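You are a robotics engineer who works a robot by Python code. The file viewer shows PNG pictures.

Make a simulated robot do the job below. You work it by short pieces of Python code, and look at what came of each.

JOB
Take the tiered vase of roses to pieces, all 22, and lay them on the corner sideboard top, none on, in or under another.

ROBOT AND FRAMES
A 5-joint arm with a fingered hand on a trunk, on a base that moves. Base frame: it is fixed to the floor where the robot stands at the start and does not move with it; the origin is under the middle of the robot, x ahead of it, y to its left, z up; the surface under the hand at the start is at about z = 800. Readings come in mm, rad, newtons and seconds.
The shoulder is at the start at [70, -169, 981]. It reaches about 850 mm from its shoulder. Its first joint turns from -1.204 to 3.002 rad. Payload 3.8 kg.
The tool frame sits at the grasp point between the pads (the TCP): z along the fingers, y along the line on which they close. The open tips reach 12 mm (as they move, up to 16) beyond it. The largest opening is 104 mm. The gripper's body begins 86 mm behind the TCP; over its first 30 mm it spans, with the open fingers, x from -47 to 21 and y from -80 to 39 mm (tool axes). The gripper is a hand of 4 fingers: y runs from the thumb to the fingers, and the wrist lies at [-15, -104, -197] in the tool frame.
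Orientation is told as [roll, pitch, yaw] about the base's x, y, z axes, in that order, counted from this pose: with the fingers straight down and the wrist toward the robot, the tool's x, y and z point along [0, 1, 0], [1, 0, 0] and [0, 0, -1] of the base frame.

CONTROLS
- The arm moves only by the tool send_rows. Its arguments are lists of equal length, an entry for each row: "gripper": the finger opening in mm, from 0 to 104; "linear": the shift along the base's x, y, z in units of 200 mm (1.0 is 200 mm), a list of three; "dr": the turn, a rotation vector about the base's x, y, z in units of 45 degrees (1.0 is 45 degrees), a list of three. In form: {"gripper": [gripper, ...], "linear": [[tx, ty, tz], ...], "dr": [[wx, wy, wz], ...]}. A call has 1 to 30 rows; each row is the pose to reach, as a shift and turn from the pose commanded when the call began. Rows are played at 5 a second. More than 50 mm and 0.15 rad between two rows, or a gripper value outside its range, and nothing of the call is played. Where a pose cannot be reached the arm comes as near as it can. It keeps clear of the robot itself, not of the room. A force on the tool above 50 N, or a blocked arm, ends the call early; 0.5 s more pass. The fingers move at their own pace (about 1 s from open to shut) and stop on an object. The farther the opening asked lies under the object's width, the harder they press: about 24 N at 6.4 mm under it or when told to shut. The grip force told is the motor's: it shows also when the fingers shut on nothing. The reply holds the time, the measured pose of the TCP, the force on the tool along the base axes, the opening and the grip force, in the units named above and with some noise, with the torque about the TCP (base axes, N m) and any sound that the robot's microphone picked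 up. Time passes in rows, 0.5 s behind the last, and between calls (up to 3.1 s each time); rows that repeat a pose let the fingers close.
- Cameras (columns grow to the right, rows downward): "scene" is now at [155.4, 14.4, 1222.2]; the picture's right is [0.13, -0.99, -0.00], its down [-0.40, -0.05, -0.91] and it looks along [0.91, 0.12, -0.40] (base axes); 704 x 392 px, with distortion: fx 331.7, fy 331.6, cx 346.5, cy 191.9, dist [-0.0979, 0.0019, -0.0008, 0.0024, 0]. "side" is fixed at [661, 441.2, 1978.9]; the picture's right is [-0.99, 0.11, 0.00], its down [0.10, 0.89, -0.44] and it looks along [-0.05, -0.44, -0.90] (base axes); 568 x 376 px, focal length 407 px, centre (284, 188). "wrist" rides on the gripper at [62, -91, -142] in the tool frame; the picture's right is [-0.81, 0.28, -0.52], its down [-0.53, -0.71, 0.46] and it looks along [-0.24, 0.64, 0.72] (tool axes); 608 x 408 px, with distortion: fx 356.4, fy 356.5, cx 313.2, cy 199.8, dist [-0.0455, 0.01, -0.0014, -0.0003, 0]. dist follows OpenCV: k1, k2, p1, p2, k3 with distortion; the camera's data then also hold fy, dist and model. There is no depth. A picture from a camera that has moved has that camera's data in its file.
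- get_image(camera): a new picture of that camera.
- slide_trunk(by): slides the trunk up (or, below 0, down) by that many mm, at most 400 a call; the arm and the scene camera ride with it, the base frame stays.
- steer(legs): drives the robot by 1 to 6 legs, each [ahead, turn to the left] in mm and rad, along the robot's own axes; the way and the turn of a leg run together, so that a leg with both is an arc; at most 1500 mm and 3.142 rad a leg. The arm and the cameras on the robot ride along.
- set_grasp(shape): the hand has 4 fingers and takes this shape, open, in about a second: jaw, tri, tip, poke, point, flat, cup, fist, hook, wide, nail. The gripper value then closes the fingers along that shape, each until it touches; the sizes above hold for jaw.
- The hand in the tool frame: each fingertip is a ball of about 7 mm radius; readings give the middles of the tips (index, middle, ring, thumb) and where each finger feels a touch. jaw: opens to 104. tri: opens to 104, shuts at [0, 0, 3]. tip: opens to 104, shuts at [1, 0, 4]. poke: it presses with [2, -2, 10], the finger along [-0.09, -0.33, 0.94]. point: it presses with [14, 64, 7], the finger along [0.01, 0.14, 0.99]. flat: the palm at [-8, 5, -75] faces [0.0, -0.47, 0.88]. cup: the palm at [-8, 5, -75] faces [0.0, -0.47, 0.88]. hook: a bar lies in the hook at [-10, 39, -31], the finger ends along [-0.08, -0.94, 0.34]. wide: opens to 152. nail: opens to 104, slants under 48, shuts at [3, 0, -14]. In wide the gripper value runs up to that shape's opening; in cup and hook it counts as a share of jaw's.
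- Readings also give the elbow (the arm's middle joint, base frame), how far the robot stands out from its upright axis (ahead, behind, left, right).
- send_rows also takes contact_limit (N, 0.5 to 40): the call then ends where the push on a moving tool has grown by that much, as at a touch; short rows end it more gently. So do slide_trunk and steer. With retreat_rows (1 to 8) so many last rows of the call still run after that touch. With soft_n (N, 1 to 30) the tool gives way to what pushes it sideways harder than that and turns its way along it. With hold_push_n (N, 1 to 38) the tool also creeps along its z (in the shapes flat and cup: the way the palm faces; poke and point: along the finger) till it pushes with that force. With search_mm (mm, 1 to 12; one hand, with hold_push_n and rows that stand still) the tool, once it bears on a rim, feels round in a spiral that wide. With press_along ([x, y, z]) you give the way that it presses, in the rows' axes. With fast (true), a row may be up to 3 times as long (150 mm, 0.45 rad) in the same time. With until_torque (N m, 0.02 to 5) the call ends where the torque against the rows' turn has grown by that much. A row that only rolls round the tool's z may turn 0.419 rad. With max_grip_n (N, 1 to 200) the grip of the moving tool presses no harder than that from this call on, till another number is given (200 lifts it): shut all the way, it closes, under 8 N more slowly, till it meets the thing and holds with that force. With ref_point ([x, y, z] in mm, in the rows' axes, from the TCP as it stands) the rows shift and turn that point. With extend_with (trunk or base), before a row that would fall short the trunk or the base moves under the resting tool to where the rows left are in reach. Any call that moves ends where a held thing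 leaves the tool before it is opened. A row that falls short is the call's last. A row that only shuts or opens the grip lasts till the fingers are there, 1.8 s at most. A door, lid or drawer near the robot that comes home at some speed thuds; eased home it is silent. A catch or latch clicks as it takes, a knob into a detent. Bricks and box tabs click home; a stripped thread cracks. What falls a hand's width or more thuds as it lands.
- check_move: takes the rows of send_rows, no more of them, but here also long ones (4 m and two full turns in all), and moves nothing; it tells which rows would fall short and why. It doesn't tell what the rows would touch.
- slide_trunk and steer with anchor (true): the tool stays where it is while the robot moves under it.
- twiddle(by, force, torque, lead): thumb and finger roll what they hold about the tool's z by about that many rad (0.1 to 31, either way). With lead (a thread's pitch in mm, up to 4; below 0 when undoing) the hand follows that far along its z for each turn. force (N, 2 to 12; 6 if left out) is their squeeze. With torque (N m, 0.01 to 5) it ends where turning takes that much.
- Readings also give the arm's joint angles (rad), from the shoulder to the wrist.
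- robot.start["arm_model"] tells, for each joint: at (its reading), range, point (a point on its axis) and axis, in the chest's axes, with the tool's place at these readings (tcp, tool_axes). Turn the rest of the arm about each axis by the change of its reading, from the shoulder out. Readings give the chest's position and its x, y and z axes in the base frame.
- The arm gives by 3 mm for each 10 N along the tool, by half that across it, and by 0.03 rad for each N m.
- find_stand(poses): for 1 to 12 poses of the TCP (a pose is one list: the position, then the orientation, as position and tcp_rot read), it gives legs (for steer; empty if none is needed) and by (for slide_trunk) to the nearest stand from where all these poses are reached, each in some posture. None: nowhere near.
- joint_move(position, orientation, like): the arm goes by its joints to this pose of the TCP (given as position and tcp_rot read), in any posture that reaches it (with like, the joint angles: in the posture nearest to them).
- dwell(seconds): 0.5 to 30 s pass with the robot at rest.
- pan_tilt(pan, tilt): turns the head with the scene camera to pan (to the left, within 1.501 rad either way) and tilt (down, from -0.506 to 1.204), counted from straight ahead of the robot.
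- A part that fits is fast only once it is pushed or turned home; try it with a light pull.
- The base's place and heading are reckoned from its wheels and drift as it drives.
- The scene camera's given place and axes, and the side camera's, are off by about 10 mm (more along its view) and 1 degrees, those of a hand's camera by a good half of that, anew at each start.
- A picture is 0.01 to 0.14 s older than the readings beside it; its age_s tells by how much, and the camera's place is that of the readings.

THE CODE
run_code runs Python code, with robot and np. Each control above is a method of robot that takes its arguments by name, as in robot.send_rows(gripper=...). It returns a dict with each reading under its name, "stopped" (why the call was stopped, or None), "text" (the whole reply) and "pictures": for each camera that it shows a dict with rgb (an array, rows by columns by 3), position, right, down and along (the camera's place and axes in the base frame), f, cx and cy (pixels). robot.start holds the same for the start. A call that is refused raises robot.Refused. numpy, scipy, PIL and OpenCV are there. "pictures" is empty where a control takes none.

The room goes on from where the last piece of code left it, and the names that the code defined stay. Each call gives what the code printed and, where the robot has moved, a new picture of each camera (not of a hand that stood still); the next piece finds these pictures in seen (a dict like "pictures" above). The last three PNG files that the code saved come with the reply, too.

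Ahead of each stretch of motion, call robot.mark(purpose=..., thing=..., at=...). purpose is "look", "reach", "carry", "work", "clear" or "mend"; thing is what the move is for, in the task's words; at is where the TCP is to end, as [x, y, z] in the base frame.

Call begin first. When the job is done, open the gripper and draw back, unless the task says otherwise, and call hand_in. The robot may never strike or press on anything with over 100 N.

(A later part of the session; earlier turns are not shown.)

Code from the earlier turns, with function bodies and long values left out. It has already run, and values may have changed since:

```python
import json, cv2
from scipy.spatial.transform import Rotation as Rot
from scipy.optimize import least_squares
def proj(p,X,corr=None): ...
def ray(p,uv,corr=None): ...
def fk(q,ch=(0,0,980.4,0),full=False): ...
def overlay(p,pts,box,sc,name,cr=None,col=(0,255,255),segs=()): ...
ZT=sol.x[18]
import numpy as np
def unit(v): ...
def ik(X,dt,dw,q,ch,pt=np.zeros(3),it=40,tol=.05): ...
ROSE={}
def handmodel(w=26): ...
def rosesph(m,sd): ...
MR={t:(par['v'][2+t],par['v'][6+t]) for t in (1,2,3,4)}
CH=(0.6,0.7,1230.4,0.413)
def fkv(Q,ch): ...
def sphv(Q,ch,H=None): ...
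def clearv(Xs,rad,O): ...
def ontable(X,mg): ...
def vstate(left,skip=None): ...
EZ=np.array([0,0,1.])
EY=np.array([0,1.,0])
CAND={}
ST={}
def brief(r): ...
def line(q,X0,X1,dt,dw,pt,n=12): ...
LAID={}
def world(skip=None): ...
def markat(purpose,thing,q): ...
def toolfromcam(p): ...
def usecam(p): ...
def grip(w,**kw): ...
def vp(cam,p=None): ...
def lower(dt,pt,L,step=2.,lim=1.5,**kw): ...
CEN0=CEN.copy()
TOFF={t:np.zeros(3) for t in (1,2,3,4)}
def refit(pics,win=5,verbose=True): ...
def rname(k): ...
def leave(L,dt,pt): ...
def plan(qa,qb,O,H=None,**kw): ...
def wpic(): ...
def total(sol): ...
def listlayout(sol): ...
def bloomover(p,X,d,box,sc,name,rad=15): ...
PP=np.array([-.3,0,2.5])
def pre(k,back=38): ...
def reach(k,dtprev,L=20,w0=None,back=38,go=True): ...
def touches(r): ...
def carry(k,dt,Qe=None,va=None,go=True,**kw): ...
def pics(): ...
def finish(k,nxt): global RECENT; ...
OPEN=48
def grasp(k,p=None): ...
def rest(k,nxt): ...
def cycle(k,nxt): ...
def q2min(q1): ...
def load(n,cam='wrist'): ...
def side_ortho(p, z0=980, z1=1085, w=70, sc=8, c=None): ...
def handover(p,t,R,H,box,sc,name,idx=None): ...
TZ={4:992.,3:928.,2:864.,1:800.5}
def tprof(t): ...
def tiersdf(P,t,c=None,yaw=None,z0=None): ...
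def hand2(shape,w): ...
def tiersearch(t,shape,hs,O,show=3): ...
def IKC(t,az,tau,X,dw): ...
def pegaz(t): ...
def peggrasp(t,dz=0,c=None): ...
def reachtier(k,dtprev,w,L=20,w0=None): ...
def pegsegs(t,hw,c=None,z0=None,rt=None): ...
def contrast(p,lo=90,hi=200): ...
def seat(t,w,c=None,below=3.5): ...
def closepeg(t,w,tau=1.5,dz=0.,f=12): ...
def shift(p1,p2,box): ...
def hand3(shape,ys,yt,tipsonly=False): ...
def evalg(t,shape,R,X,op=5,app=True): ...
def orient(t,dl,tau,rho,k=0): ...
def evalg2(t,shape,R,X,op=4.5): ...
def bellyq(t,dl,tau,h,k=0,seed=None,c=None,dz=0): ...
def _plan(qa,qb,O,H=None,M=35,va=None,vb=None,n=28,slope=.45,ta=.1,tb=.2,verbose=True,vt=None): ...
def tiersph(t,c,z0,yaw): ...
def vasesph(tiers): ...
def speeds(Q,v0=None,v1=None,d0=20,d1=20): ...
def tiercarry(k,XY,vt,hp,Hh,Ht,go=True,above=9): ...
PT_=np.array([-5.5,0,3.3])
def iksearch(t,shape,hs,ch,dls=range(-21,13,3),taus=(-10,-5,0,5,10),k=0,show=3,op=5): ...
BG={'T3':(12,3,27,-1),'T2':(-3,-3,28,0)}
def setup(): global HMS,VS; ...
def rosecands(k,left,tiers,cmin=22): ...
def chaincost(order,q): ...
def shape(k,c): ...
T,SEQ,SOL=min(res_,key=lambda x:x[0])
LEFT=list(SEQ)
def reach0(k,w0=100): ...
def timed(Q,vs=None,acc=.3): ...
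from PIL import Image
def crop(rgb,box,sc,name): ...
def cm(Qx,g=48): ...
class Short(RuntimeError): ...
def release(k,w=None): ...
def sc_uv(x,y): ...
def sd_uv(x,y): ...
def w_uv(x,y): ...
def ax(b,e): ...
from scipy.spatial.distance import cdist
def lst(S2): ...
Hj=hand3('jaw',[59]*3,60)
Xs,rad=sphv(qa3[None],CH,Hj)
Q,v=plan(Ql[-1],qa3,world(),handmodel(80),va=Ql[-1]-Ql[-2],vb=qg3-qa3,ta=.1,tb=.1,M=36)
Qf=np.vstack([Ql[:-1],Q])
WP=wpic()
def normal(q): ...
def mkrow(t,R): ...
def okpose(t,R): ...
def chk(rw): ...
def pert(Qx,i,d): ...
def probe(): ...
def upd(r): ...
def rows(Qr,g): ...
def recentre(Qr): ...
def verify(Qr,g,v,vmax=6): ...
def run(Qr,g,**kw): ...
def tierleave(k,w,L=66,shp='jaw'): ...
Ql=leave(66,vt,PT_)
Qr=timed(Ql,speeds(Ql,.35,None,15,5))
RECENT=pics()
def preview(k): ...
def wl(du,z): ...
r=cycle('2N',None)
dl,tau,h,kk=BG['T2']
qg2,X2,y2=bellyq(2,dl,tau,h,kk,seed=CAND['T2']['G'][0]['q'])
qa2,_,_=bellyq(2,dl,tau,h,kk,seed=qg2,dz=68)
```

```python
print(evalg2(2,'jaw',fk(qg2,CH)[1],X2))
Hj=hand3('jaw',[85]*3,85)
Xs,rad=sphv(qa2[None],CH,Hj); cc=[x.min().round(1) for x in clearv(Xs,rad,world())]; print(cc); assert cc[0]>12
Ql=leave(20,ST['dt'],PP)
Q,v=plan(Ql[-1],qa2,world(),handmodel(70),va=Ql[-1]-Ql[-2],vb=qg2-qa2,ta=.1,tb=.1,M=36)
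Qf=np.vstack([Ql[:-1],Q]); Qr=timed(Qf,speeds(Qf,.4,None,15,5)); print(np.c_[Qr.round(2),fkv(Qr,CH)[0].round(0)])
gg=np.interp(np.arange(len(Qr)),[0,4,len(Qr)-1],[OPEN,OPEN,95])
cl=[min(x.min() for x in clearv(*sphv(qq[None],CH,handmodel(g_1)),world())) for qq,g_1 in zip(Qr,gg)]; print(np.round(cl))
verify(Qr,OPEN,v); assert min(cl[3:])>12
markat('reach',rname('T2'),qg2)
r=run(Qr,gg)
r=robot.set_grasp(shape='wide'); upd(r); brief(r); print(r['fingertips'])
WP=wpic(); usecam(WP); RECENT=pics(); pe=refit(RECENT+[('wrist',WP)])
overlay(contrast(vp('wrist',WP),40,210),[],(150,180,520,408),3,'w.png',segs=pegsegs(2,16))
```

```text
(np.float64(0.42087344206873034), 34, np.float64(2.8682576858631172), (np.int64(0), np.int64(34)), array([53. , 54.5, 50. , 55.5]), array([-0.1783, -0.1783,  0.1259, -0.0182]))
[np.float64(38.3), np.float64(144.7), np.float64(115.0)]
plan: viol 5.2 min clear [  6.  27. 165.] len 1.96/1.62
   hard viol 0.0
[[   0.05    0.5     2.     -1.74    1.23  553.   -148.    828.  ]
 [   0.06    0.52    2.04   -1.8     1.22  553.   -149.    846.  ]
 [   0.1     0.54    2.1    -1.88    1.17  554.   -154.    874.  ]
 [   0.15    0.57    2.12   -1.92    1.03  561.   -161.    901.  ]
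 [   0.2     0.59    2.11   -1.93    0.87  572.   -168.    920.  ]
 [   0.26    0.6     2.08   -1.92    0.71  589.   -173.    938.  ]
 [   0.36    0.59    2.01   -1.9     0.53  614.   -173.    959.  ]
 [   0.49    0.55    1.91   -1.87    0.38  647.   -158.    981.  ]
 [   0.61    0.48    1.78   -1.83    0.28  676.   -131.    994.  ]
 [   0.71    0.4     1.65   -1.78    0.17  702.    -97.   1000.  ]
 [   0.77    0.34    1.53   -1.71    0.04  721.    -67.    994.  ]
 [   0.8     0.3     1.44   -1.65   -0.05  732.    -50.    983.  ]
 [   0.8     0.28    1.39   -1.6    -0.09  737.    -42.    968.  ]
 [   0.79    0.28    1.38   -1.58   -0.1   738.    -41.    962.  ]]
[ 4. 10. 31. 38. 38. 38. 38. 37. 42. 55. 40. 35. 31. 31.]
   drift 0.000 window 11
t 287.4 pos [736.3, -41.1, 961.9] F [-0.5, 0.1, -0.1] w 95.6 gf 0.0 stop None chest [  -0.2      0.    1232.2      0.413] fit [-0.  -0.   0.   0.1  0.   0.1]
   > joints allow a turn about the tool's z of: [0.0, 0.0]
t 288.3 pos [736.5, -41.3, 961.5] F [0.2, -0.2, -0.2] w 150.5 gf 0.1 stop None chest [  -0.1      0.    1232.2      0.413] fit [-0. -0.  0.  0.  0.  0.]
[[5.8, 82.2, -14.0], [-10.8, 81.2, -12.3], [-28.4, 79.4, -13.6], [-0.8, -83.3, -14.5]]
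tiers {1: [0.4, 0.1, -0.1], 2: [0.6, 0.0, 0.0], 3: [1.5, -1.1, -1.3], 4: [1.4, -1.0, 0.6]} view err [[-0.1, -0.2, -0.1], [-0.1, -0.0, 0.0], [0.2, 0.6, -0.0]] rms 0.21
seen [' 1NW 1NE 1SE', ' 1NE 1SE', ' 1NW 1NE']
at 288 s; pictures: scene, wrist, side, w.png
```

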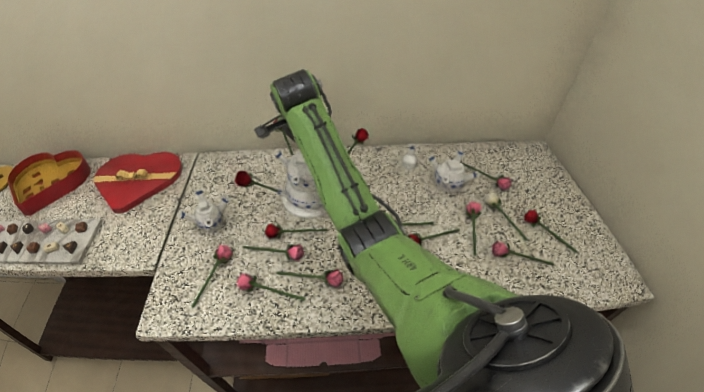

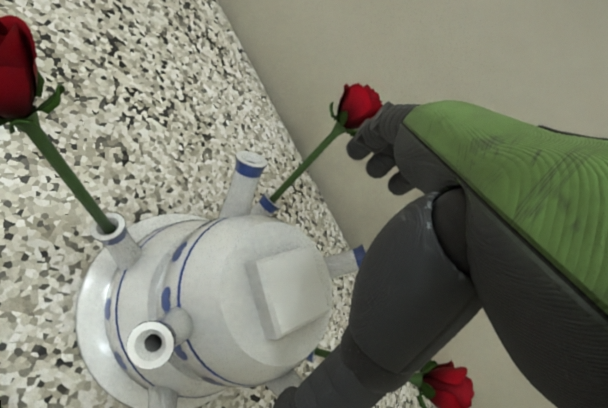

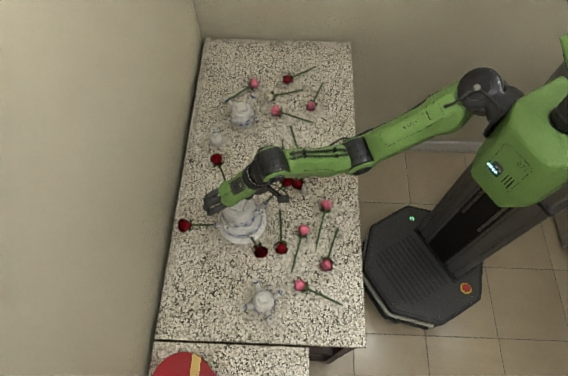

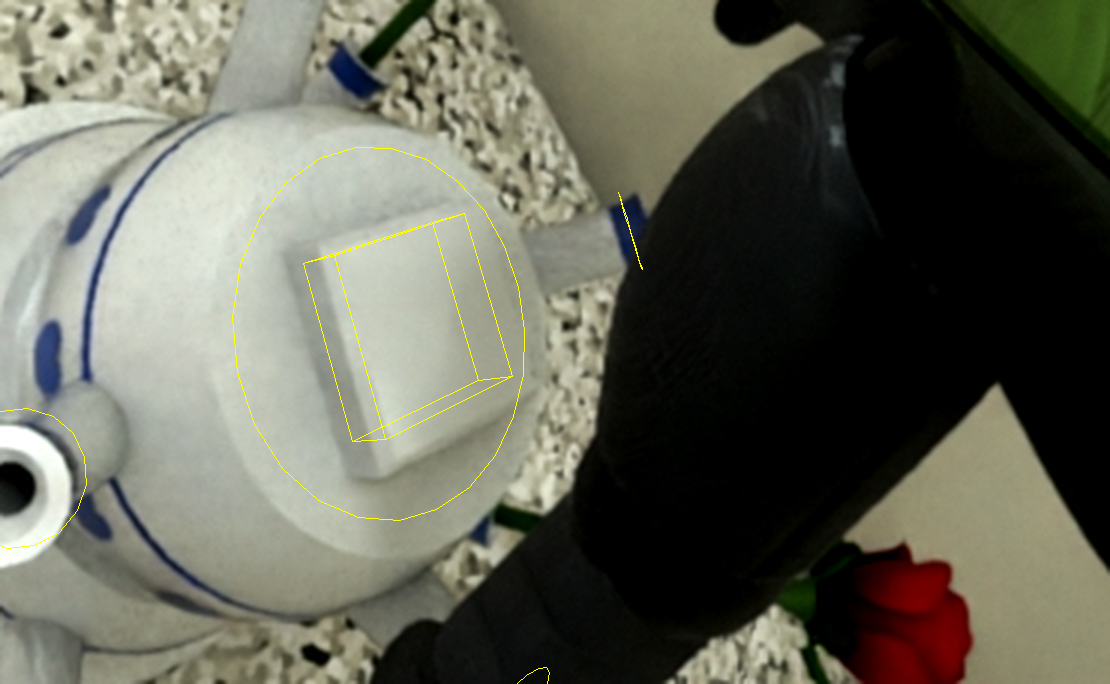

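```python
dn=np.array(WP['down']); dn=unit(np.r_[dn[:2],0]); c2=CEN0+TOFF[2][:2]+1.1*dn[:2]; print(dn,c2,pe[-1])
TOFF[2][:2]=c2-CEN0
qg2,X2,y2=bellyq(2,dl,tau,h,kk,seed=qg2)
t_,R_=ST['t'],ST['R']; Xn=t_+R_@PT_; print(Xn,X2)
Qd=[];qq=ST['q']
for a in np.linspace(0,1,12):
    X_1=Xn+(X2+[0,0,32]-Xn)*a; qq,e=ik(X_1,EY,y2,qq,CH,PT_,tol=.02); assert e<.3; Qd.append(qq)
Qd=np.array(Qd); Qr=Qd[[1,4,7,10,11]]
H_=hand3('jaw',[64,64,62],65); tt,RR=fk(Qr[-1],CH); print('clear',(tiersdf(tt+H_[:,:3]@RR.T,2)-H_[:,3]).min())
verify(Qr,114,0); r=run(Qr,[140,128,118,113,113]); print(r['fingertips'],(ST['t']+ST['R']@PT_).round(1))
```

```text
[-0.5517 -0.834   0.    ] [738.5904 -48.0992] [ 0.2034  0.5775 -0.0286]
[738.2678 -46.6856 960.253 ] [738.5904 -48.0992 892.    ]
clear 12.638028031175601
   drift 0.003 window 15
t 289.8 pos [736.7, -43.5, 925.7] F [0.0, 1.0, 0.3] w 114.6 gf 1.3 stop None chest [  -0.2      0.    1232.2      0.413] fit [-0.  -0.1  0.   0.1  0.   0.1]
   > joints allow a turn about the tool's z of: [0.0, 0.0]
[[5.0, 64.3, -0.2], [-11.1, 64.6, 1.4], [-27.4, 63.6, -2.5], [0.0, -65.4, -0.8]] [738.3 -49.4 923.9]
at 290 s; pictures: scene, wrist, side
```

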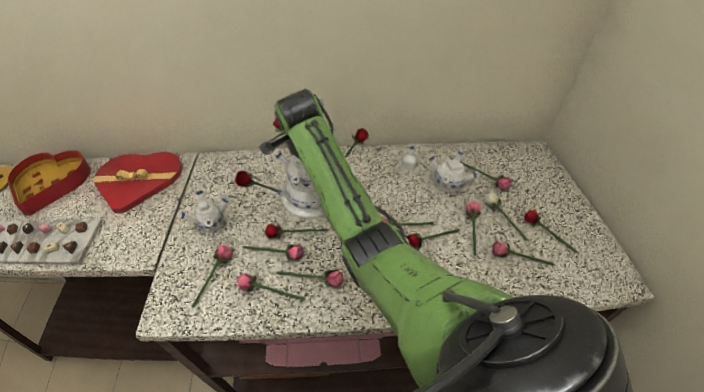

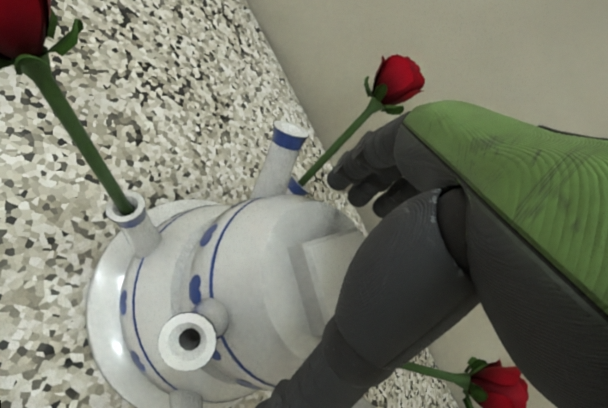

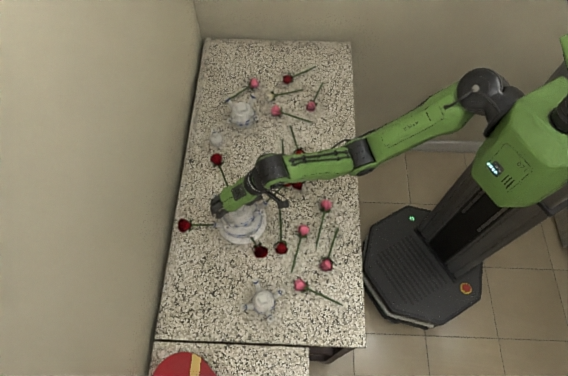

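```python
t_,R_=ST['t'],ST['R']; Xn=t_+R_@PT_
Qd=[];qq=ST['q']
for a in np.linspace(0,1,8)[1:]:
    X_1=X2+np.r_[(Xn-X2)[:2]*max(0,1-2*a),(Xn-X2)[2]*(1-a)]-[0,0,.7*a]
    qq,e=ik(X_1,EY,y2,qq,CH,PT_,tol=.02); assert e<.3; Qd.append(qq)
Qd=np.array(Qd); verify(Qd,113,0)
r=robot.send_rows(**rows(Qd,113),contact_limit=1.8); upd(r); brief(r); print(r['fingertips'],(ST['t']+ST['R']@PT_).round(1))
if not r['stopped'] and 'touch' not in r['text'] and abs((ST['t']+ST['R']@PT_)[2]-X2[2])<2.5:
    r=grip(0,max_grip_n=22); print(r['fingertips'],r['text'].split('torque:')[1].split('\n')[0]); P_g=wpic()
```

```text
drift 0.000 window 15
t 291.7 pos [736.0, -42.4, 893.1] F [-0.4, 0.4, 0.1] w 113.4 gf 0.0 stop None chest [  -0.2      0.    1232.2      0.413] fit [-0.  -0.1  0.   0.2  0.1  0.1]
   > joints allow a turn about the tool's z of: [0.0, 0.0]
[[6.7, 63.0, 0.2], [-11.1, 64.6, 1.4], [-27.4, 63.6, -2.5], [0.0, -63.9, -1.2]] [737.6 -48.3 891.3]
t 293.1 pos [736.4, -41.6, 894.2] F [-0.1, 0.9, 3.2] w 97.6 gf 21.7 stop None chest [  -0.6      0.3   1232.2      0.413] fit [-0.  -0.   0.   0.1  0.   0.1]
   > mean force: [0.02, 0.39, 0.85]
   > touch: [[5.7, 43.5, -17.9], [-11.1, 51.5, 5.9], -, [-0.3, -44.8, -18.7]]
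   > joints allow a turn about the tool's z of: [0.0, 0.0]
   tips [6.5, 58.6, 3.0] [-0.5, -54.8, 2.9]
[[6.5, 58.6, 3.0], [-10.5, 57.9, 4.0], [-27.1, 53.7, -0.1], [-0.5, -54.8, 2.9]]  [0.03, -0.16, -0.01]
at 293 s; pictures: scene, wrist, side
```

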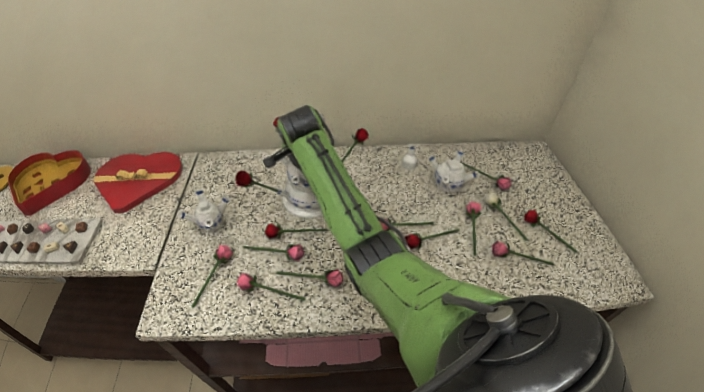

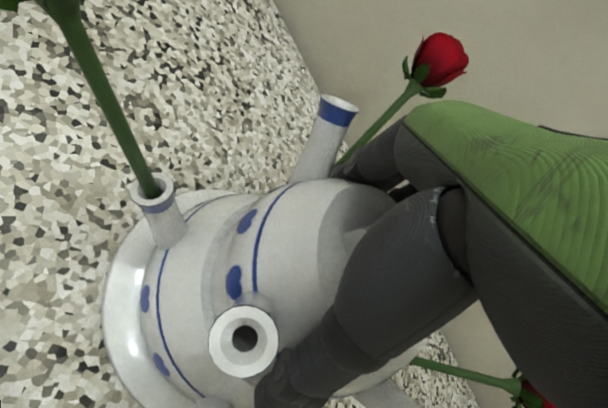

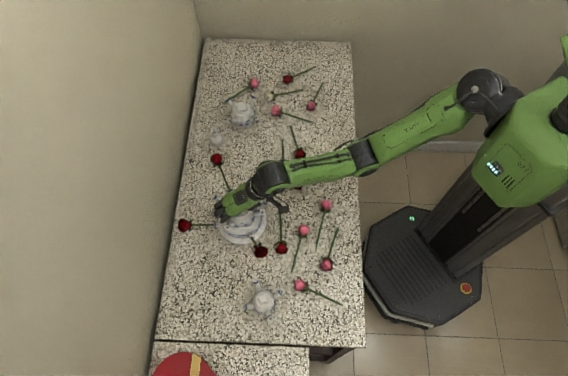

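```python
t_,R_=fk(ST['q'],CH); vt=R_.T@EZ; Xn=t_+R_@PT_; hp=Xn[2]-TZ[2]
sp=tiersph(2,CEN0+TOFF[2][:2],TZ[2],pegaz(2)); Ht=np.c_[(sp[:,:3]-t_)@R_,sp[:,3]]; Rgrip=R_.copy(); yaw_grip=pegaz(2); tgrip=t_.copy()
Ht_c=Rgrip.T@(np.r_[CEN0+TOFF[2][:2],TZ[2]]-tgrip)
Hh=hand3('jaw',[58.6,57.9,53.7],54.8)
Ql=line(ST['q'],Xn,Xn+[0,0,10],vt,EZ,PT_,11); print('yaw change',np.degrees(Rot.from_matrix(fk(Ql[-1],CH)[1]@R_.T).as_rotvec()).round(2),'hp',hp)
Qr=Ql[[2,5,8,10,10,10]]; markat('carry',rname('T2'),CAND['T2']['Q'][SOL['T2']])
r=run(Qr,0); print(r['fingertips'],r['text'].split('torque:')[1].split('\n')[0]); P_l=wpic()
print(shift(P_g,P_l,(215,310,275,375)),shift(P_g,P_l,(315,92,362,130)),shift(P_g,P_l,(125,170,180,220)))
```

```text
yaw change [ 0.   -0.   -0.16] hp 28.364951876297823
t 294.6 pos [737.4, -42.6, 900.8] F [1.4, -0.8, -3.3] w 97.2 gf 21.7 stop None chest [   1.2      1.5   1232.1      0.413] fit [-0.  -0.3  0.   0.7  0.2  0.4]
   > mean force: [1.47, -0.13, -3.91]
   > touch: [[6.4, 43.4, -14.6], [-11.3, 50.7, 5.9], -, [-1.0, -44.1, -17.8]]
   > joints allow a turn about the tool's z of: [0.0, 0.0]
[[6.6, 55.8, 3.6], [-10.6, 56.4, 5.3], [-27.1, 53.7, -0.1], [-1.0, -54.1, 2.8]]  [0.02, -0.03, 0.08]
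(np.float64(8.0), np.float64(4.5), 0.85) (np.float64(2.25), np.float64(5.25), 0.96) (np.float64(-8.0), np.float64(4.75), 0.91)
at 295 s; pictures: scene, wrist, side
```

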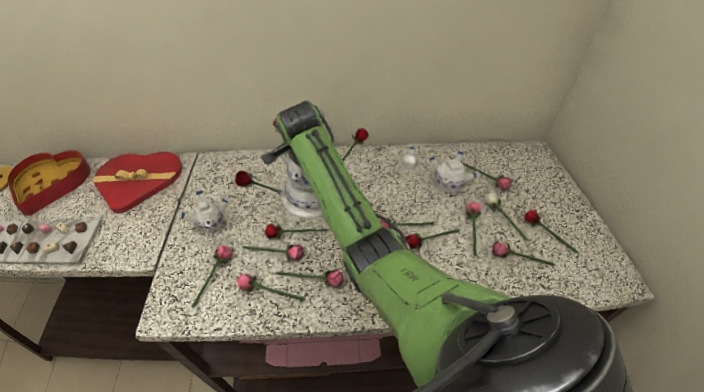

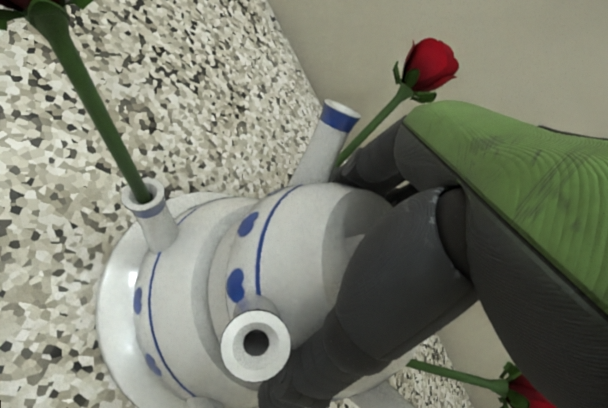

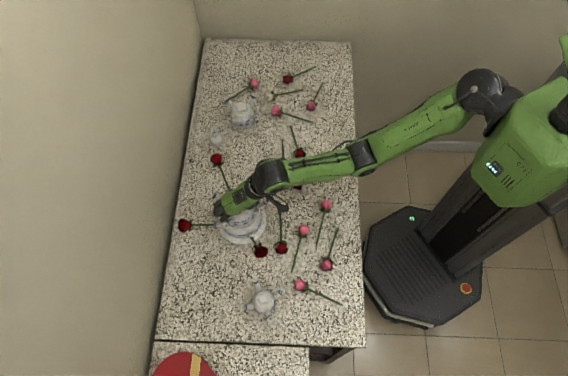

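```python
t_,R_=fk(ST['q'],CH); Xc_=t_+R_@PT_
Ql=line(ST['q'],Xc_,Xc_+[0,0,15],vt,EZ,PT_,16)
r=run(Ql[[2,5,9,13,15,15,15]],0,max_grip_n=24); print(r['fingertips'],r['text'].split('torque:')[1].split('\n')[0]); P_l2=wpic()
print(shift(P_l,P_l2,(225,312,290,380)),shift(P_l,P_l2,(318,97,364,135)),shift(P_l,P_l2,(222,205,262,305)))
print('bottom above seat',(ST['t']+ST['R']@Ht_c)[2]-TZ[2])
```

```text
t 296.1 pos [737.1, -42.6, 917.1] F [0.0, 0.3, -3.2] w 96.7 gf 24.1 stop None chest [   0.9     -0.1   1232.4      0.413] fit [-0.  -0.   0.   0.1  0.   0.1]
   > mean force: [-0.23, 0.06, -3.12]
   > touch: [[6.5, 44.3, -14.3], [-10.7, 50.3, 6.5], -, [0.9, -42.9, -16.6]]
   > joints allow a turn about the tool's z of: [0.0, 0.0]
[[6.7, 54.8, 4.5], [-11.0, 54.3, 4.4], [-27.1, 53.7, -0.1], [1.2, -53.3, 3.7]]  [0.03, 0.01, 0.03]
(np.float64(4.0), np.float64(-8.0), 0.66) (np.float64(6.5), np.float64(4.5), 0.88) (np.float64(1.5), np.float64(-6.0), 0.88)
bottom above seat 22.866874606341753
at 296 s; pictures: scene, wrist, side
```

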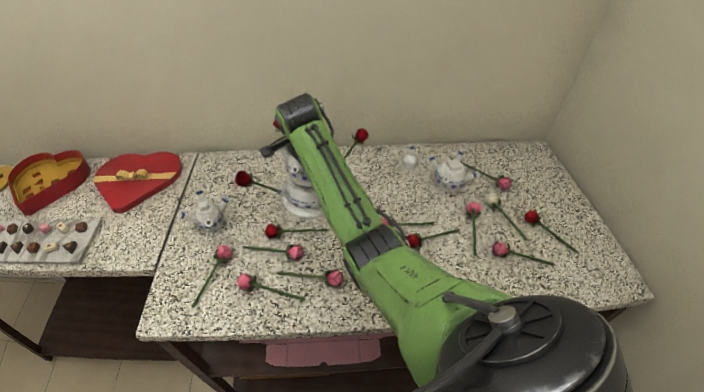

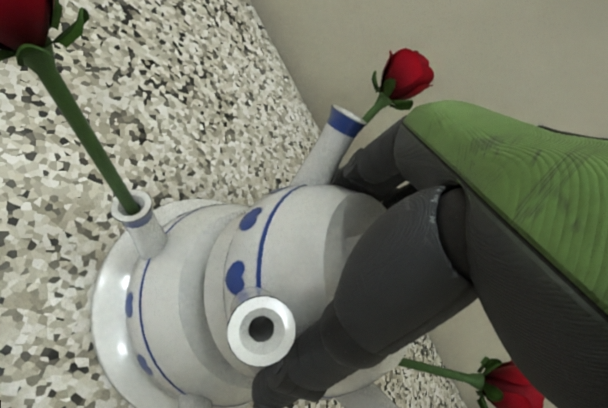

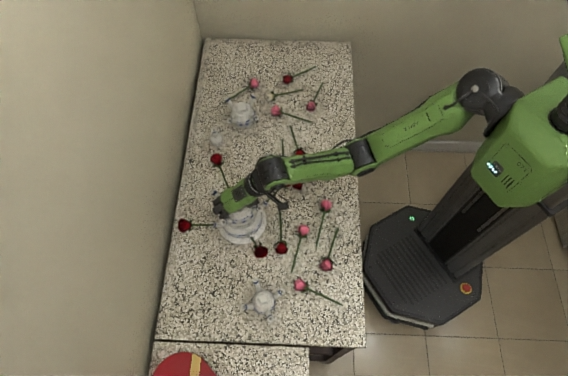

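```python
P_l3=wpic()
box=(190,80,400,400)
ims=[np.array(Image.fromarray(contrast(p_1,20,210)['rgb']).crop(box).resize((210*3,320*3),Image.BICUBIC)) for p_1 in (P_g,P_l3)]
Image.fromarray(np.hstack(ims)).save('w.png')
def blobs(p_1):
    a=p_1['rgb'].astype(int); m=((a[...,2]-a[...,0])>22).astype(np.uint8); n_,lab,st,ce=cv2.connectedComponentsWithStats(m)
    return [(ce[i].round(1).tolist(),int(st[i,4])) for i in range(1,n_) if st[i,4]>60 and ce[i][0]>200]
print(blobs(P_g)); print(blobs(P_l3)); print(MR)
```

```text
[([335.0, 114.3], 542), ([258.5, 248.4], 409), ([246.0, 221.7], 226), ([234.1, 283.1], 473)]
[([343.2, 123.4], 466), ([264.3, 243.9], 437), ([249.6, 219.1], 249), ([235.4, 277.3], 493)]
{1: (np.float64(84.21264506076886), np.float64(866.4362100324839)), 2: (np.float64(72.0117334656747), np.float64(930.021094846479)), 3: (np.float64(62.73896502201681), np.float64(994.344392085045)), 4: (np.float64(54.389445821081324), np.float64(1059.2472268946608))}
at 296 s; pictures: w.png
```

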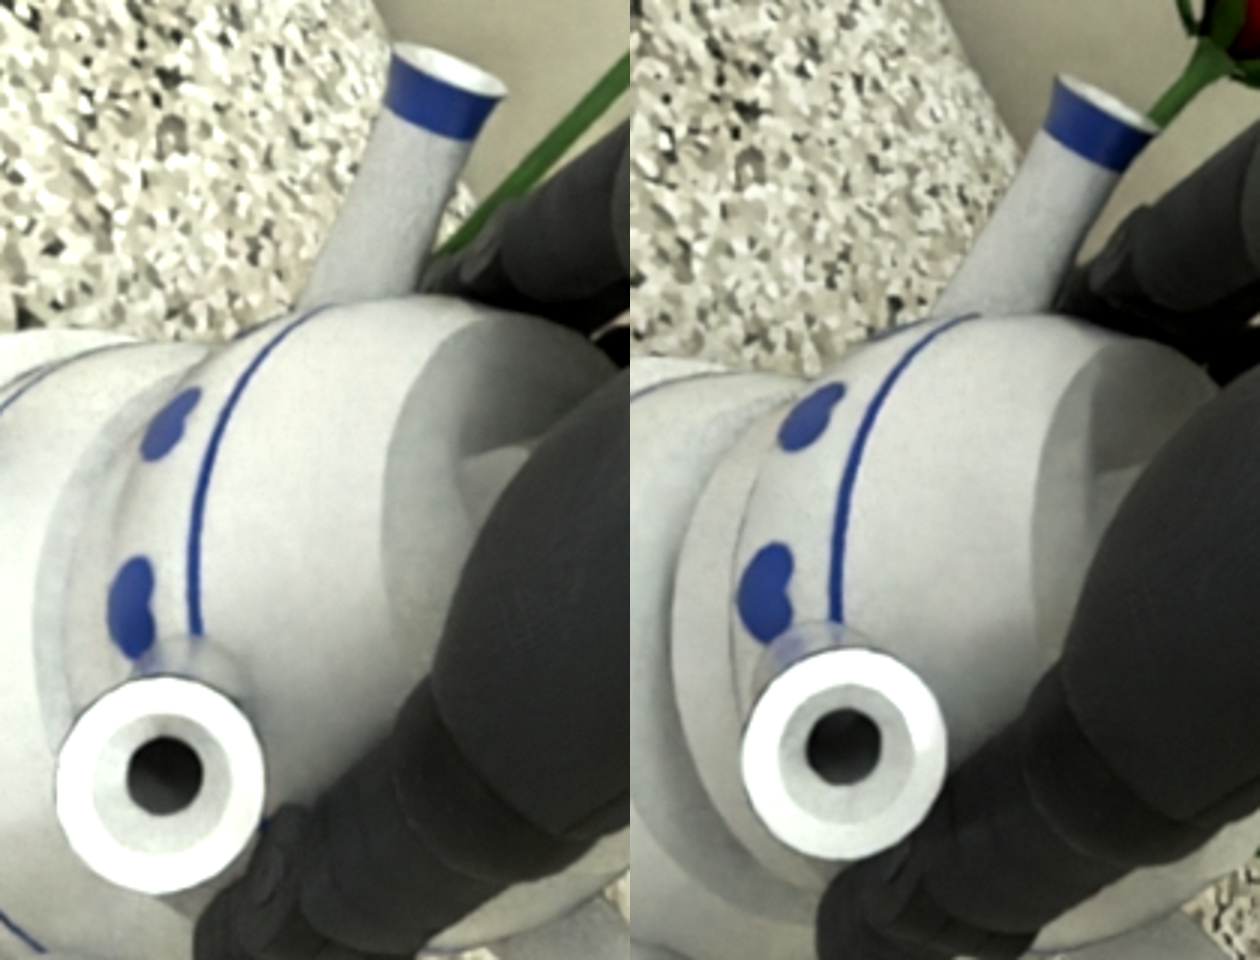

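```python
def fit_inhand(Pa,Pb,feat,widths):
    va,vb=vp('wrist',Pa),vp('wrist',Pb); ta,Ra=toolfromcam(Pa); tb,Rb=toolfromcam(Pb); cc=np.r_[CEN0+TOFF[2][:2],TZ[2]+30]
    X3=[]
    for (ua,ub,kind,val) in feat:
        o,d=ray(va,ua); d=np.ravel(d); s=np.linspace(60,260,4001); P=o+s[:,None]*d
        if kind=='r': j=np.argmax(np.hypot(*(P[:,:2]-cc[:2]).T)<val)
        else: j=np.argmax(P[:,2]<val)
        X3.append(P[j]); print('  feat',kind,np.hypot(*(P[j,:2]-cc[:2])).round(1),(P[j,2]-TZ[2]).round(1))
    Xt=(np.array(X3)-ta)@Ra; ct=(cc-ta)@Ra
    def f(x):
        Xm=(Xt-ct)@Rot.from_rotvec(x[:3]).as_matrix().T+ct+x[3:]; Xw=tb+Xm@Rb.T
        e=(proj(vb,Xw)-np.array([a[1] for a in feat])).ravel()/.6
        da=np.linalg.norm(np.array(X3)-va['position'],axis=1); dbb=np.linalg.norm(Xw-vb['position'],axis=1)
        w=[(da[i]/dbb[i]-ratio)/.015 for i,ratio in widths]
        return np.r_[e,w,x[3:]/[2.5,1.5,2.5]]
    s=least_squares(f,np.zeros(6)); print('rot deg',np.degrees(s.x[:3]).round(1),'shift',s.x[3:].round(1),'res',s.fun.round(1)); return s.x,ct
def cuv(x,y): return (190+(x+.5)/3-.5,80+(y+.5)/3-.5)
feat=[(cuv(161,784),cuv(215,754),'z',931),(cuv(448.5,68.5),cuv(478.5,101),'z',931),((246.0,221.7),(249.6,219.1),'r',48.5),((234.1,283.1),(235.4,277.3),'r',48.5),(cuv(382,530),cuv(402,530),'z',927.5)]
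xh,ct=fit_inhand(P_g,P_l3,feat,[(0,104/105),(1,113.6/124)])
Rh=Rot.from_rotvec(xh[:3]).as_matrix(); vt2=Rh@vt; print('tilt',np.degrees(np.arccos(vt2@vt)).round(1),vt,vt2,'axis now',(ST['R']@vt2).round(3))
```

```text
feat z 72.8 67.0
  feat z 77.8 67.0
  feat r 48.5 24.5
  feat r 48.5 27.7
  feat z 36.0 63.5
rot deg [3.1 6.9 2.2] shift [0.6 0.3 6. ] res [-0.3 -0.5 -0.   0.  -0.9 -0.7  0.8  0.6  0.5  0.5 -0.   2.8  0.2  0.2  2.4]
tilt 7.2 [-0.2475 -0.049  -0.9676] [-0.3607 -0.0098 -0.9326] axis now [ 0.069 -0.109  0.992]
at 296 s; pictures: none, as the robot has not moved
```

```python
r=robot.dwell(seconds=1.0); upd(r); brief(r); print(r['fingertips']); P_l4=wpic()
print(shift(P_l3,P_l4,(228,298,296,366)),shift(P_l3,P_l4,(325,102,368,140)),shift(P_l3,P_l4,(222,205,262,295)))
print(blobs(P_l3)); print(blobs(P_l4))
```

```text
t 297.1 pos [737.2, -43.0, 916.7] F [0.0, 0.1, -3.0] w 96.1 gf 24.2 stop None chest [   1.1     -0.2   1232.4      0.413] fit [ 0.  0. -0. -0. -0. -0.]
   > mean force: [0.03, -0.06, -2.9]
   > touch: [[6.4, 43.7, -12.3], [-10.6, 50.0, 6.4], -, [-0.1, -43.1, -17.1]]
[[6.7, 54.8, 4.5], [-11.6, 55.0, 4.7], [-27.1, 53.7, -0.1], [0.4, -51.6, 5.1]]
(np.float64(5.5), np.float64(6.5), 0.98) (np.float64(-1.25), np.float64(0.5), 0.99) (np.float64(2.0), np.float64(3.0), 0.97)
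[([343.2, 123.4], 466), ([264.3, 243.9], 437), ([249.6, 219.1], 249), ([235.4, 277.3], 493)]
[([342.2, 124.0], 489), ([265.5, 248.1], 468), ([250.4, 222.2], 276), ([237.8, 281.1], 520)]
at 297 s; pictures: scene, wrist, side
```

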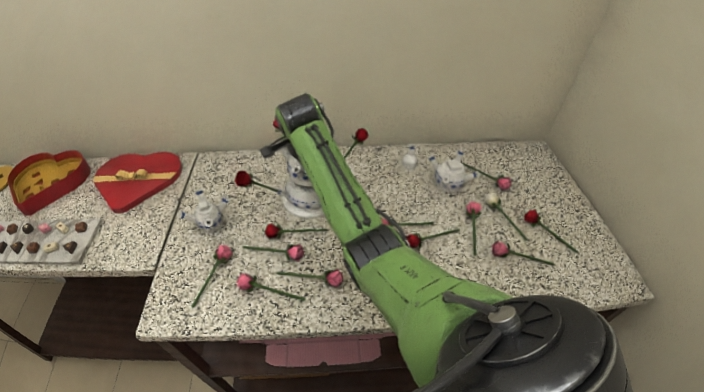

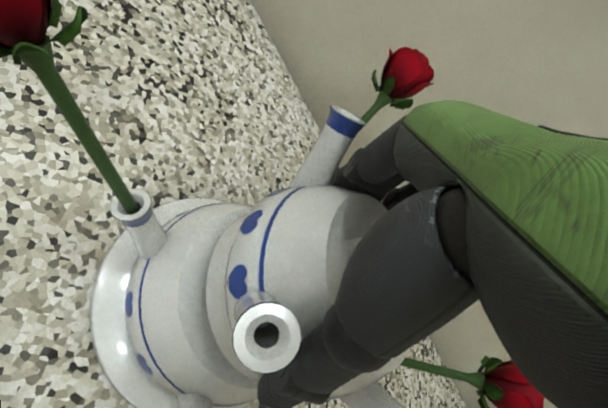

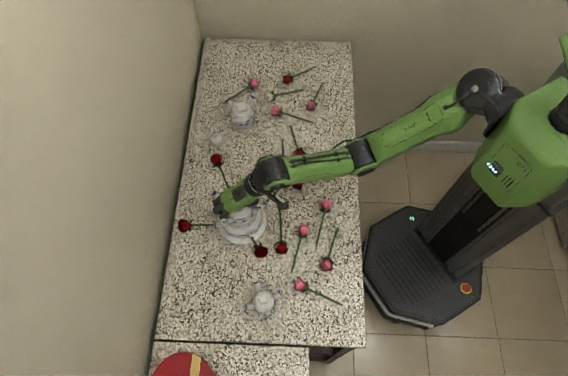

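```python
f4=[(cuv(161,784),np.array(cuv(215,754))+[5.5,6.5],'z',931),(cuv(448.5,68.5),np.array(cuv(478.5,101))+[-1.2,.5],'z',931),((246.0,221.7),(250.4,222.2),'r',48.5),((234.1,283.1),(237.8,281.1),'r',48.5)]
f3=feat[:4]
x3,ct=fit_inhand(P_g,P_l3,f3,[(0,104/105)]); x4,ct=fit_inhand(P_g,P_l4,f4,[(0,104/105)])
xe=x4+np.r_[(x4-x3)[:3]*1.5,0,0,1.5]
Rh=Rot.from_rotvec(xe[:3]).as_matrix(); vt2=Rh@vt; print('tilt',np.degrees(np.arccos(vt2@vt)).round(1),vt2)
Ht2=Ht.copy(); Ht2[:,:3]=(Ht[:,:3]-ct)@Rh.T+ct+xe[3:]; Hc2=Rh@(Ht_c-ct)+ct+xe[3:]; hp2=(PT_-Hc2)@vt2; print('hp2',hp2)
keepL=list(LEFT)
Qr=tiercarry('T2',np.array([705.,-252.]),vt2,hp2,Hh,Ht2,go=False,above=9); LEFT[:]=keepL
Qr=Qr if isinstance(Qr,np.ndarray) else Qr[0]
print(np.c_[Qr.round(2),fkv(Qr,CH)[0].round(0)])
Rh4=Rot.from_rotvec(x4[:3]).as_matrix(); Hc4=Rh4@(Ht_c-ct)+ct+x4[3:]
for qq in Qr[:8]:
    tt,RR=fk(qq,CH); print((tt+RR@Hc4-np.r_[CEN0,TZ[2]]).round(0),np.degrees(np.arccos((RR@Rh4@vt)[2])).round(1))
```

```text
feat z 72.8 67.0
  feat z 77.8 67.0
  feat r 48.5 24.5
  feat r 48.5 27.7
rot deg [3.2 6.8 2.3] shift [ 0.6 -0.1  5.6] res [-0.2 -0.3  0.4 -0.1 -0.8 -0.6  0.8  0.9  0.3  0.3 -0.1  2.3]
  feat z 72.8 67.0
  feat z 77.8 67.0
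  feat r 48.5 24.5
  feat r 48.5 27.7
rot deg [3.2 6.7 0.9] shift [-0.4 -0.1  5.6] res [-0.2 -0.3  0.5 -0.2 -0.9 -0.7  0.7  1.2  0.  -0.2 -0.   2.2]
tilt 7.3 [-0.3552  0.0118 -0.9347]
hp2 34.812212697748215
plan: viol 1.1 min clear [-11.   8. 126.] len 1.30/0.73
   hard viol 0.0
13 [ 0.4   0.6   1.4  -1.34  0.32] [[737, -43, 918], [735, -58, 940], [711, -111, 969], [678, -169, 951], [676, -217, 901], [698, -242, 860], [706, -246, 846]] tilt 7.0
obj [-10, -4, 15, 33, 36, 33, 31, 35, 35, 13, 2, -2, -4] sph [58, 58, 65, 65, 86, 85, 10, 90, 87, 57, 57, 57, 57]
table [75, 81, 100, 120, 131, 128, 113, 89, 62, 38, 22, 12, 8]
wall [127, 126, 127, 133, 147, 164, 178, 184, 178, 165, 153, 147, 145]
[[   0.71    0.28    1.36   -1.47   -0.07  737.    -43.    918.  ]
 [   0.7     0.28    1.39   -1.47   -0.11  737.    -45.    923.  ]
 [   0.68    0.31    1.47   -1.49   -0.13  735.    -58.    940.  ]
 [   0.66    0.35    1.55   -1.55   -0.1   727.    -81.    958.  ]
 [   0.63    0.41    1.64   -1.63   -0.03  711.   -111.    969.  ]
 [   0.58    0.47    1.7    -1.7     0.05  693.   -141.    966.  ]
 [   0.52    0.52    1.72   -1.73    0.13  678.   -169.    951.  ]
 [   0.46    0.56    1.7    -1.7     0.2   671.   -195.    928.  ]
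 [   0.42    0.59    1.62   -1.62    0.26  676.   -217.    901.  ]
 [   0.41    0.6     1.53   -1.51    0.3   687.   -234.    877.  ]
 [   0.41    0.6     1.45   -1.42    0.31  698.   -242.    860.  ]
 [   0.41    0.6     1.41   -1.37    0.32  704.   -245.    850.  ]
 [   0.4     0.6     1.4    -1.34    0.32  706.   -246.    846.  ]]
[-1. -2. 18.] 6.9
[-0. -4. 24.] 5.2
[ -1. -18.  41.] 2.8
[ -8. -41.  60.] 2.0
[-25. -72.  70.] 1.5
[ -44. -103.   67.] 0.4
[ -61. -132.   53.] 1.2
[ -69. -158.   30.] 2.3
at 297 s; pictures: none, as the robot has not moved
```

```python
Ow=np.vstack([vstate([k for k in LEFT if k!='T2'])]+list(LAID.values()))
fut=np.vstack([shape(k,SOL[k]) for k in SEQ if k!='T2'])
Hall=np.vstack([hand3('jaw',[65]*3,65),Ht2]); nh=len(Hall)-len(Ht2); res_=[]
for x_ in range(640,860,10):
    seed=Qr[-1]
    for y_ in range(-330,-180,10):
        qq,e=ik(np.array([x_,y_,ZT+hp2]),vt2,EZ,seed,CH,PT_)
        if e>.3: continue
        Xs,rad=sphv(qq[None],CH,Hall); c=clearv(Xs,rad,Ow)
        P_=Xs[0,nh:len(Hall)]; g2=(cdist(P_[:,:2],np.vstack([Ow[Ow[:,2]<ZT+90],fut])[:,:2])-Ht2[:,3:]-np.vstack([Ow[Ow[:,2]<ZT+90],fut])[:,3]).min()
        res_.append((round(min(c[0].min(),g2,c[2].min()),1),x_,y_,c[0].min().round(),g2.round(),qq.round(2)))
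res_.sort(key=lambda a:-a[0])
for a in res_[:12]: print(a)
```

```text
(np.float64(16.5), 700, -290, np.float64(16.0), np.float64(18.0), array([ 0.39,  0.64,  1.33, -1.33,  0.41]))
(np.float64(16.4), 710, -290, np.float64(16.0), np.float64(16.0), array([ 0.42,  0.64,  1.28, -1.3 ,  0.38]))
(np.float64(16.3), 690, -300, np.float64(16.0), np.float64(16.0), array([ 0.37,  0.66,  1.36, -1.37,  0.47]))
(np.float64(15.0), 680, -300, np.float64(15.0), np.float64(17.0), array([ 0.34,  0.67,  1.4 , -1.4 ,  0.5 ]))
(np.float64(14.3), 710, -280, np.float64(14.0), np.float64(23.0), array([ 0.42,  0.62,  1.31, -1.3 ,  0.36]))
(np.float64(13.4), 720, -270, np.float64(13.0), np.float64(15.0), array([ 0.45,  0.6 ,  1.27, -1.27,  0.31]))
(np.float64(13.3), 720, -290, np.float64(14.0), np.float64(13.0), array([ 0.46,  0.63,  1.23, -1.27,  0.35]))
(np.float64(12.7), 720, -280, np.float64(21.0), np.float64(13.0), array([ 0.45,  0.62,  1.26, -1.27,  0.33]))
(np.float64(12.4), 730, -260, np.float64(14.0), np.float64(12.0), array([ 0.48,  0.58,  1.24, -1.24,  0.26]))
(np.float64(10.9), 690, -290, np.float64(11.0), np.float64(23.0), array([ 0.36,  0.65,  1.38, -1.37,  0.45]))
(np.float64(10.5), 670, -300, np.float64(11.0), np.float64(14.0), array([ 0.31,  0.68,  1.44, -1.43,  0.54]))
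(np.float64(9.3), 700, -300, np.float64(9.0), np.float64(9.0), array([ 0.4 ,  0.66,  1.31, -1.33,  0.43]))
at 297 s; pictures: none, as the robot has not moved
```

```python
OB={k:v for k,v in LAID.items()}; 
for k in ('1NW','1NE','1SE','1SW'): OB['in '+k]=rosesph(*ROSE[k]) if False else vstate([k])
print({k:len(v) for k,v in OB.items() if k.startswith('in')}, len(vstate([])))
n0=len(vstate([])); OB['T1']=vstate([])
for k in ('1NW','1NE','1SE','1SW'): OB['in '+k]=np.array([p_1 for p_1 in vstate([k]) if not (np.abs(OB['T1']-p_1).sum(1)<1e-6).any()])
def lim_(qq):
    Xs,rad=sphv(qq[None],CH,Hall); o=[]
    for k,v in OB.items():
        D=cdist(Xs[0],v[:,:3])-rad[:,None]-v[:,3]; i=np.unravel_index(D.argmin(),D.shape)[0]; o.append((int(D.min()),k,int(i)))
    return sorted(o)[:4]
for x_,y_ in ((700,-290),(710,-285),(715,-275),(720,-265),(730,-255),(740,-245),(750,-235)):
    qq,e=ik(np.array([x_,y_,ZT+hp2]),vt2,EZ,Qr[-1],CH,PT_); print(x_,y_,lim_(qq))
res_=[]
for x_ in range(420,880,20):
    for y_ in range(-780,300,20):
        X_1=np.array([x_,y_,ZT+hp2])
        if not ontable(X_1[None],90).all(): continue
        if (np.hypot(*(Ow[Ow[:,2]<ZT+90][:,:2]-X_1[:2]).T)-Ow[Ow[:,2]<ZT+90][:,3]).min()<75: continue
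        qq,e=ik(X_1,vt2,EZ,Qr[-1],CH,PT_)
        if e>.3: continue
        Xs,rad=sphv(qq[None],CH,Hall); c=clearv(Xs,rad,Ow); res_.append((round(min(c[0].min(),c[2].min()),1),x_,y_,qq.round(2)))
res_.sort(key=lambda a:-a[0])
for a in res_[:14]: print(a)
```

```text
{'in 1NW': 71, 'in 1NE': 71, 'in 1SE': 71, 'in 1SW': 71} 59
700 -290 [(16, 'in 1SW', 57), (18, 'T3', 84), (28, 'F', 20), (43, '3SW', 30)]
710 -285 [(18, 'in 1SW', 57), (21, 'T3', 84), (23, 'F', 20), (43, 'in 1SE', 50)]
715 -275 [(13, 'in 1SW', 57), (28, 'F', 20), (33, 'T3', 84), (34, 'in 1SE', 50)]
720 -265 [(9, 'in 1SW', 57), (26, 'in 1SE', 50), (28, 'F', 84), (46, 'T3', 84)]
730 -255 [(10, 'in 1SW', 57), (15, 'in 1SE', 50), (27, 'F', 84), (54, '3SW', 30)]
740 -245 [(6, 'in 1SE', 50), (13, 'in 1SW', 57), (32, 'F', 84), (57, 'T1', 87)]
750 -235 [(-3, 'in 1SE', 50), (16, 'in 1SW', 57), (41, 'F', 84), (49, 'T1', 87)]
(np.float64(20.9), 720, -280, array([ 0.45,  0.62,  1.26, -1.27,  0.33]))
(np.float64(15.0), 680, -300, array([ 0.34,  0.67,  1.4 , -1.4 ,  0.5 ]))
(np.float64(10.5), 740, -260, array([ 0.51,  0.58,  1.19, -1.21,  0.23]))
(np.float64(9.3), 700, -300, array([ 0.4 ,  0.66,  1.31, -1.33,  0.43]))
(np.float64(8.0), 700, -280, array([ 0.39,  0.63,  1.35, -1.33,  0.39]))
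(np.float64(6.7), 720, -300, array([ 0.46,  0.64,  1.21, -1.27,  0.36]))
(np.float64(6.5), 720, -260, array([ 0.45,  0.59,  1.29, -1.27,  0.29]))
(np.float64(5.0), 740, -240, array([ 0.51,  0.55,  1.22, -1.21,  0.19]))
(np.float64(3.1), 740, -220, array([ 0.51,  0.52,  1.24, -1.21,  0.15]))
(np.float64(1.2), 760, -260, array([ 0.59,  0.56,  1.07, -1.13,  0.16]))
(np.float64(-3.3), 680, -280, array([ 0.33,  0.65,  1.44, -1.39,  0.45]))
(np.float64(-5.2), 720, -240, array([ 0.44,  0.56,  1.32, -1.27,  0.25]))
(np.float64(-5.7), 800, 100, array([ 0.99,  0.06,  0.52, -0.77, -0.51]))
(np.float64(-7.4), 760, -240, array([ 0.58,  0.54,  1.1 , -1.14,  0.13]))
at 297 s; pictures: none, as the robot has not moved
```

```python
XY2=np.array([715.,-282.]); keepL=list(LEFT)
Qr=tiercarry('T2',XY2,vt2,hp2,Hh,Ht2,go=False,above=9); LEFT[:]=keepL
print(np.c_[Qr.round(2),fkv(Qr,CH)[0].round(0)])
for qq in Qr[:4]:
    tt,RR=fk(qq,CH); print((tt+RR@Hc4-np.r_[CEN0,TZ[2]]).round(0),np.degrees(np.arccos((RR@Rh4@vt)[2])).round(1))
for qq in Qr[3:]: print(lim_(qq)[:3])
for dz in (0,20,40,60,80):
    qq,e=ik(np.r_[XY2,ZT+hp2+dz],vt2,EZ,Qr[-1],CH,PT_); print(dz,lim_(qq)[:3])
```

```text
plan: viol 1.1 min clear [-11.   8. 126.] len 1.43/0.74
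   hard viol 0.0
14 [ 0.45  0.63  1.29 -1.32  0.35] [[737, -43, 918], [733, -59, 940], [706, -110, 966], [677, -170, 950], [672, -227, 911], [702, -269, 876], [716, -276, 851]] tilt 7.0
obj [-9, -3, 15, 31, 36, 33, 31, 38, 33, 32, 32, 30, 25, 23] sph [58, 58, 63, 63, 85, 85, 10, 1, 87, 87, 57, 57, 57, 57]
table [75, 82, 100, 118, 127, 124, 111, 92, 71, 52, 38, 25, 13, 8]
wall [127, 126, 129, 138, 152, 168, 180, 187, 182, 166, 146, 134, 130, 130]
[[   0.71    0.28    1.36   -1.47   -0.07  737.    -43.    918.  ]
 [   0.7     0.28    1.4    -1.47   -0.1   737.    -46.    924.  ]
 [   0.68    0.31    1.48   -1.5    -0.12  733.    -59.    940.  ]
 [   0.65    0.35    1.57   -1.57   -0.09  722.    -81.    957.  ]
 [   0.62    0.41    1.65   -1.65   -0.02  706.   -110.    966.  ]
 [   0.57    0.47    1.7    -1.71    0.08  690.   -140.    962.  ]
 [   0.52    0.53    1.71   -1.74    0.17  677.   -170.    950.  ]
 [   0.47    0.57    1.69   -1.73    0.26  671.   -198.    931.  ]
 [   0.44    0.61    1.62   -1.68    0.32  672.   -227.    911.  ]
 [   0.44    0.63    1.52   -1.59    0.36  683.   -253.    891.  ]
 [   0.45    0.64    1.4    -1.48    0.37  702.   -269.    876.  ]
 [   0.46    0.64    1.34   -1.39    0.36  713.   -275.    863.  ]
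 [   0.45    0.63    1.3    -1.33    0.35  716.   -276.    851.  ]
 [   0.45    0.63    1.29   -1.32    0.35  716.   -276.    846.  ]]
[-1. -2. 18.] 6.9
[-1. -5. 24.] 5.2
[ -3. -19.  41.] 3.0
[-13. -41.  58.] 1.9
[(31, 'T1', 63), (42, 'in 1SW', 30), (46, 'in 1SE', 79)]
[(32, 'in 1SW', 30), (36, 'in 1SE', 85), (51, 'T1', 63)]
[(29, 'in 1SE', 20), (33, 'in 1SW', 30), (63, 'T1', 61)]
[(24, 'in 1SE', 10), (31, 'in 1SW', 90), (72, 'T1', 63)]
[(32, 'in 1SE', 1), (38, 'in 1SW', 90), (66, '3SW', 73)]
[(32, 'in 1SE', 87), (48, 'in 1SW', 57), (52, '3SW', 71)]
[(32, 'in 1SE', 87), (33, 'in 1SW', 57), (54, '3SW', 71)]
[(31, 'in 1SW', 57), (37, 'in 1SE', 87), (44, 'T3', 84)]
[(29, 'in 1SW', 57), (32, 'T3', 84), (33, 'F', 20)]
[(24, 'in 1SW', 57), (27, 'T3', 84), (29, 'F', 20)]
[(22, 'in 1SW', 57), (26, 'F', 20), (26, 'T3', 84)]
0 [(19, 'in 1SW', 57), (22, 'F', 20), (25, 'T3', 84)]
20 [(28, 'T3', 84), (28, 'in 1SW', 57), (29, 'F', 20)]
40 [(33, 'in 1SE', 50), (34, 'F', 20), (38, 'T3', 85)]
60 [(26, 'in 1SE', 87), (46, 'F', 20), (49, 'T3', 86)]
80 [(24, 'in 1SE', 87), (59, 'F', 10), (60, 'T3', 81)]
at 297 s; pictures: none, as the robot has not moved
```

```python
assert 'T2' in LEFT
o_=tiercarry('T2',XY2,vt2,hp2,Hh,Ht2)
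print('bottom height',(ST['t']+ST['R']@PT_)[2]-ZT-hp2, ST['r']['fingertips']); P_c=wpic(); print(blobs(P_c))
assert len(touches(ST['r']))>=2 and (ST['t']+ST['R']@PT_)[2]-ZT-hp2<15
r=lower(vt2,PT_,20,lim=3.5); print('hp2',hp2,r['text'].split('torque:')[1].split('\n')[0]); P_d=wpic(); print(blobs(P_d))
```

```text
plan: viol 1.1 min clear [-11.   8. 126.] len 1.43/0.74
   hard viol 0.0
14 [ 0.45  0.63  1.29 -1.32  0.35] [[737, -43, 918], [733, -59, 940], [706, -110, 966], [677, -170, 950], [672, -227, 911], [702, -269, 876], [716, -276, 851]] tilt 7.0
obj [-9, -3, 15, 31, 36, 33, 31, 38, 33, 32, 32, 30, 25, 23] sph [58, 58, 63, 63, 85, 85, 10, 1, 87, 87, 57, 57, 57, 57]
table [75, 82, 100, 118, 127, 124, 111, 92, 71, 52, 38, 25, 13, 8]
wall [127, 126, 129, 138, 152, 168, 180, 187, 182, 166, 146, 134, 130, 130]
   drift 0.006 window 15
t 301.0 pos [715.9, -275.1, 847.4] F [0.2, 0.1, -3.6] w 96.6 gf 23.8 stop None chest [   1.3     -0.5   1232.4      0.413] fit [-0.  -0.   0.   0.1  0.   0. ]
   > touch: [[5.5, 42.3, -11.9], [-10.5, 47.7, 5.8], -, [-0.2, -50.2, 4.5]]
   > joints allow a turn about the tool's z of: [0.0, 0.0]
bottom height 10.749379155430141 [[6.2, 54.5, 3.8], [-10.8, 52.7, 5.0], [-27.1, 53.7, -0.1], [0.0, -52.9, 2.6]]
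[([346.6, 127.4], 462), ([268.1, 247.6], 446), ([251.6, 221.8], 290), ([237.9, 281.5], 529), ([484.1, 315.9], 85), ([414.7, 363.5], 106), ([399.8, 367.6], 161)]
t 302.9 pos [713.6, -276.4, 838.8] F [-0.3, -0.4, -1.9] w 97.4 gf 23.7 stop stopped in row 7: the force on the tool changed by as much as was asked; the commanded pose now lies on the row's line, as far along as the tool got chest [   0.9     -0.3   1232.4      0.413] fit [-0.1 -0.2  0.1  0.5  0.1  0.3]
   > touch: [[6.9, 41.7, -10.7], [-10.6, 48.2, 5.5], -, [-1.2, -43.2, -16.8]]
   > joints allow a turn about the tool's z of: [0.0, 0.0]
   > stopped in row 7: the force on the tool changed by as much as was asked; the commanded pose now lies on the row's line, as far along as the tool got
pinch height 36.99320606564493
hp2 34.812212697748215  [-0.06, 0.02, 0.01]
[([341.8, 129.6], 440), ([266.1, 252.4], 404), ([249.9, 226.9], 269), ([237.4, 286.9], 518), ([425.3, 362.1], 145), ([408.2, 368.5], 243)]
at 303 s; pictures: scene, wrist, side
```

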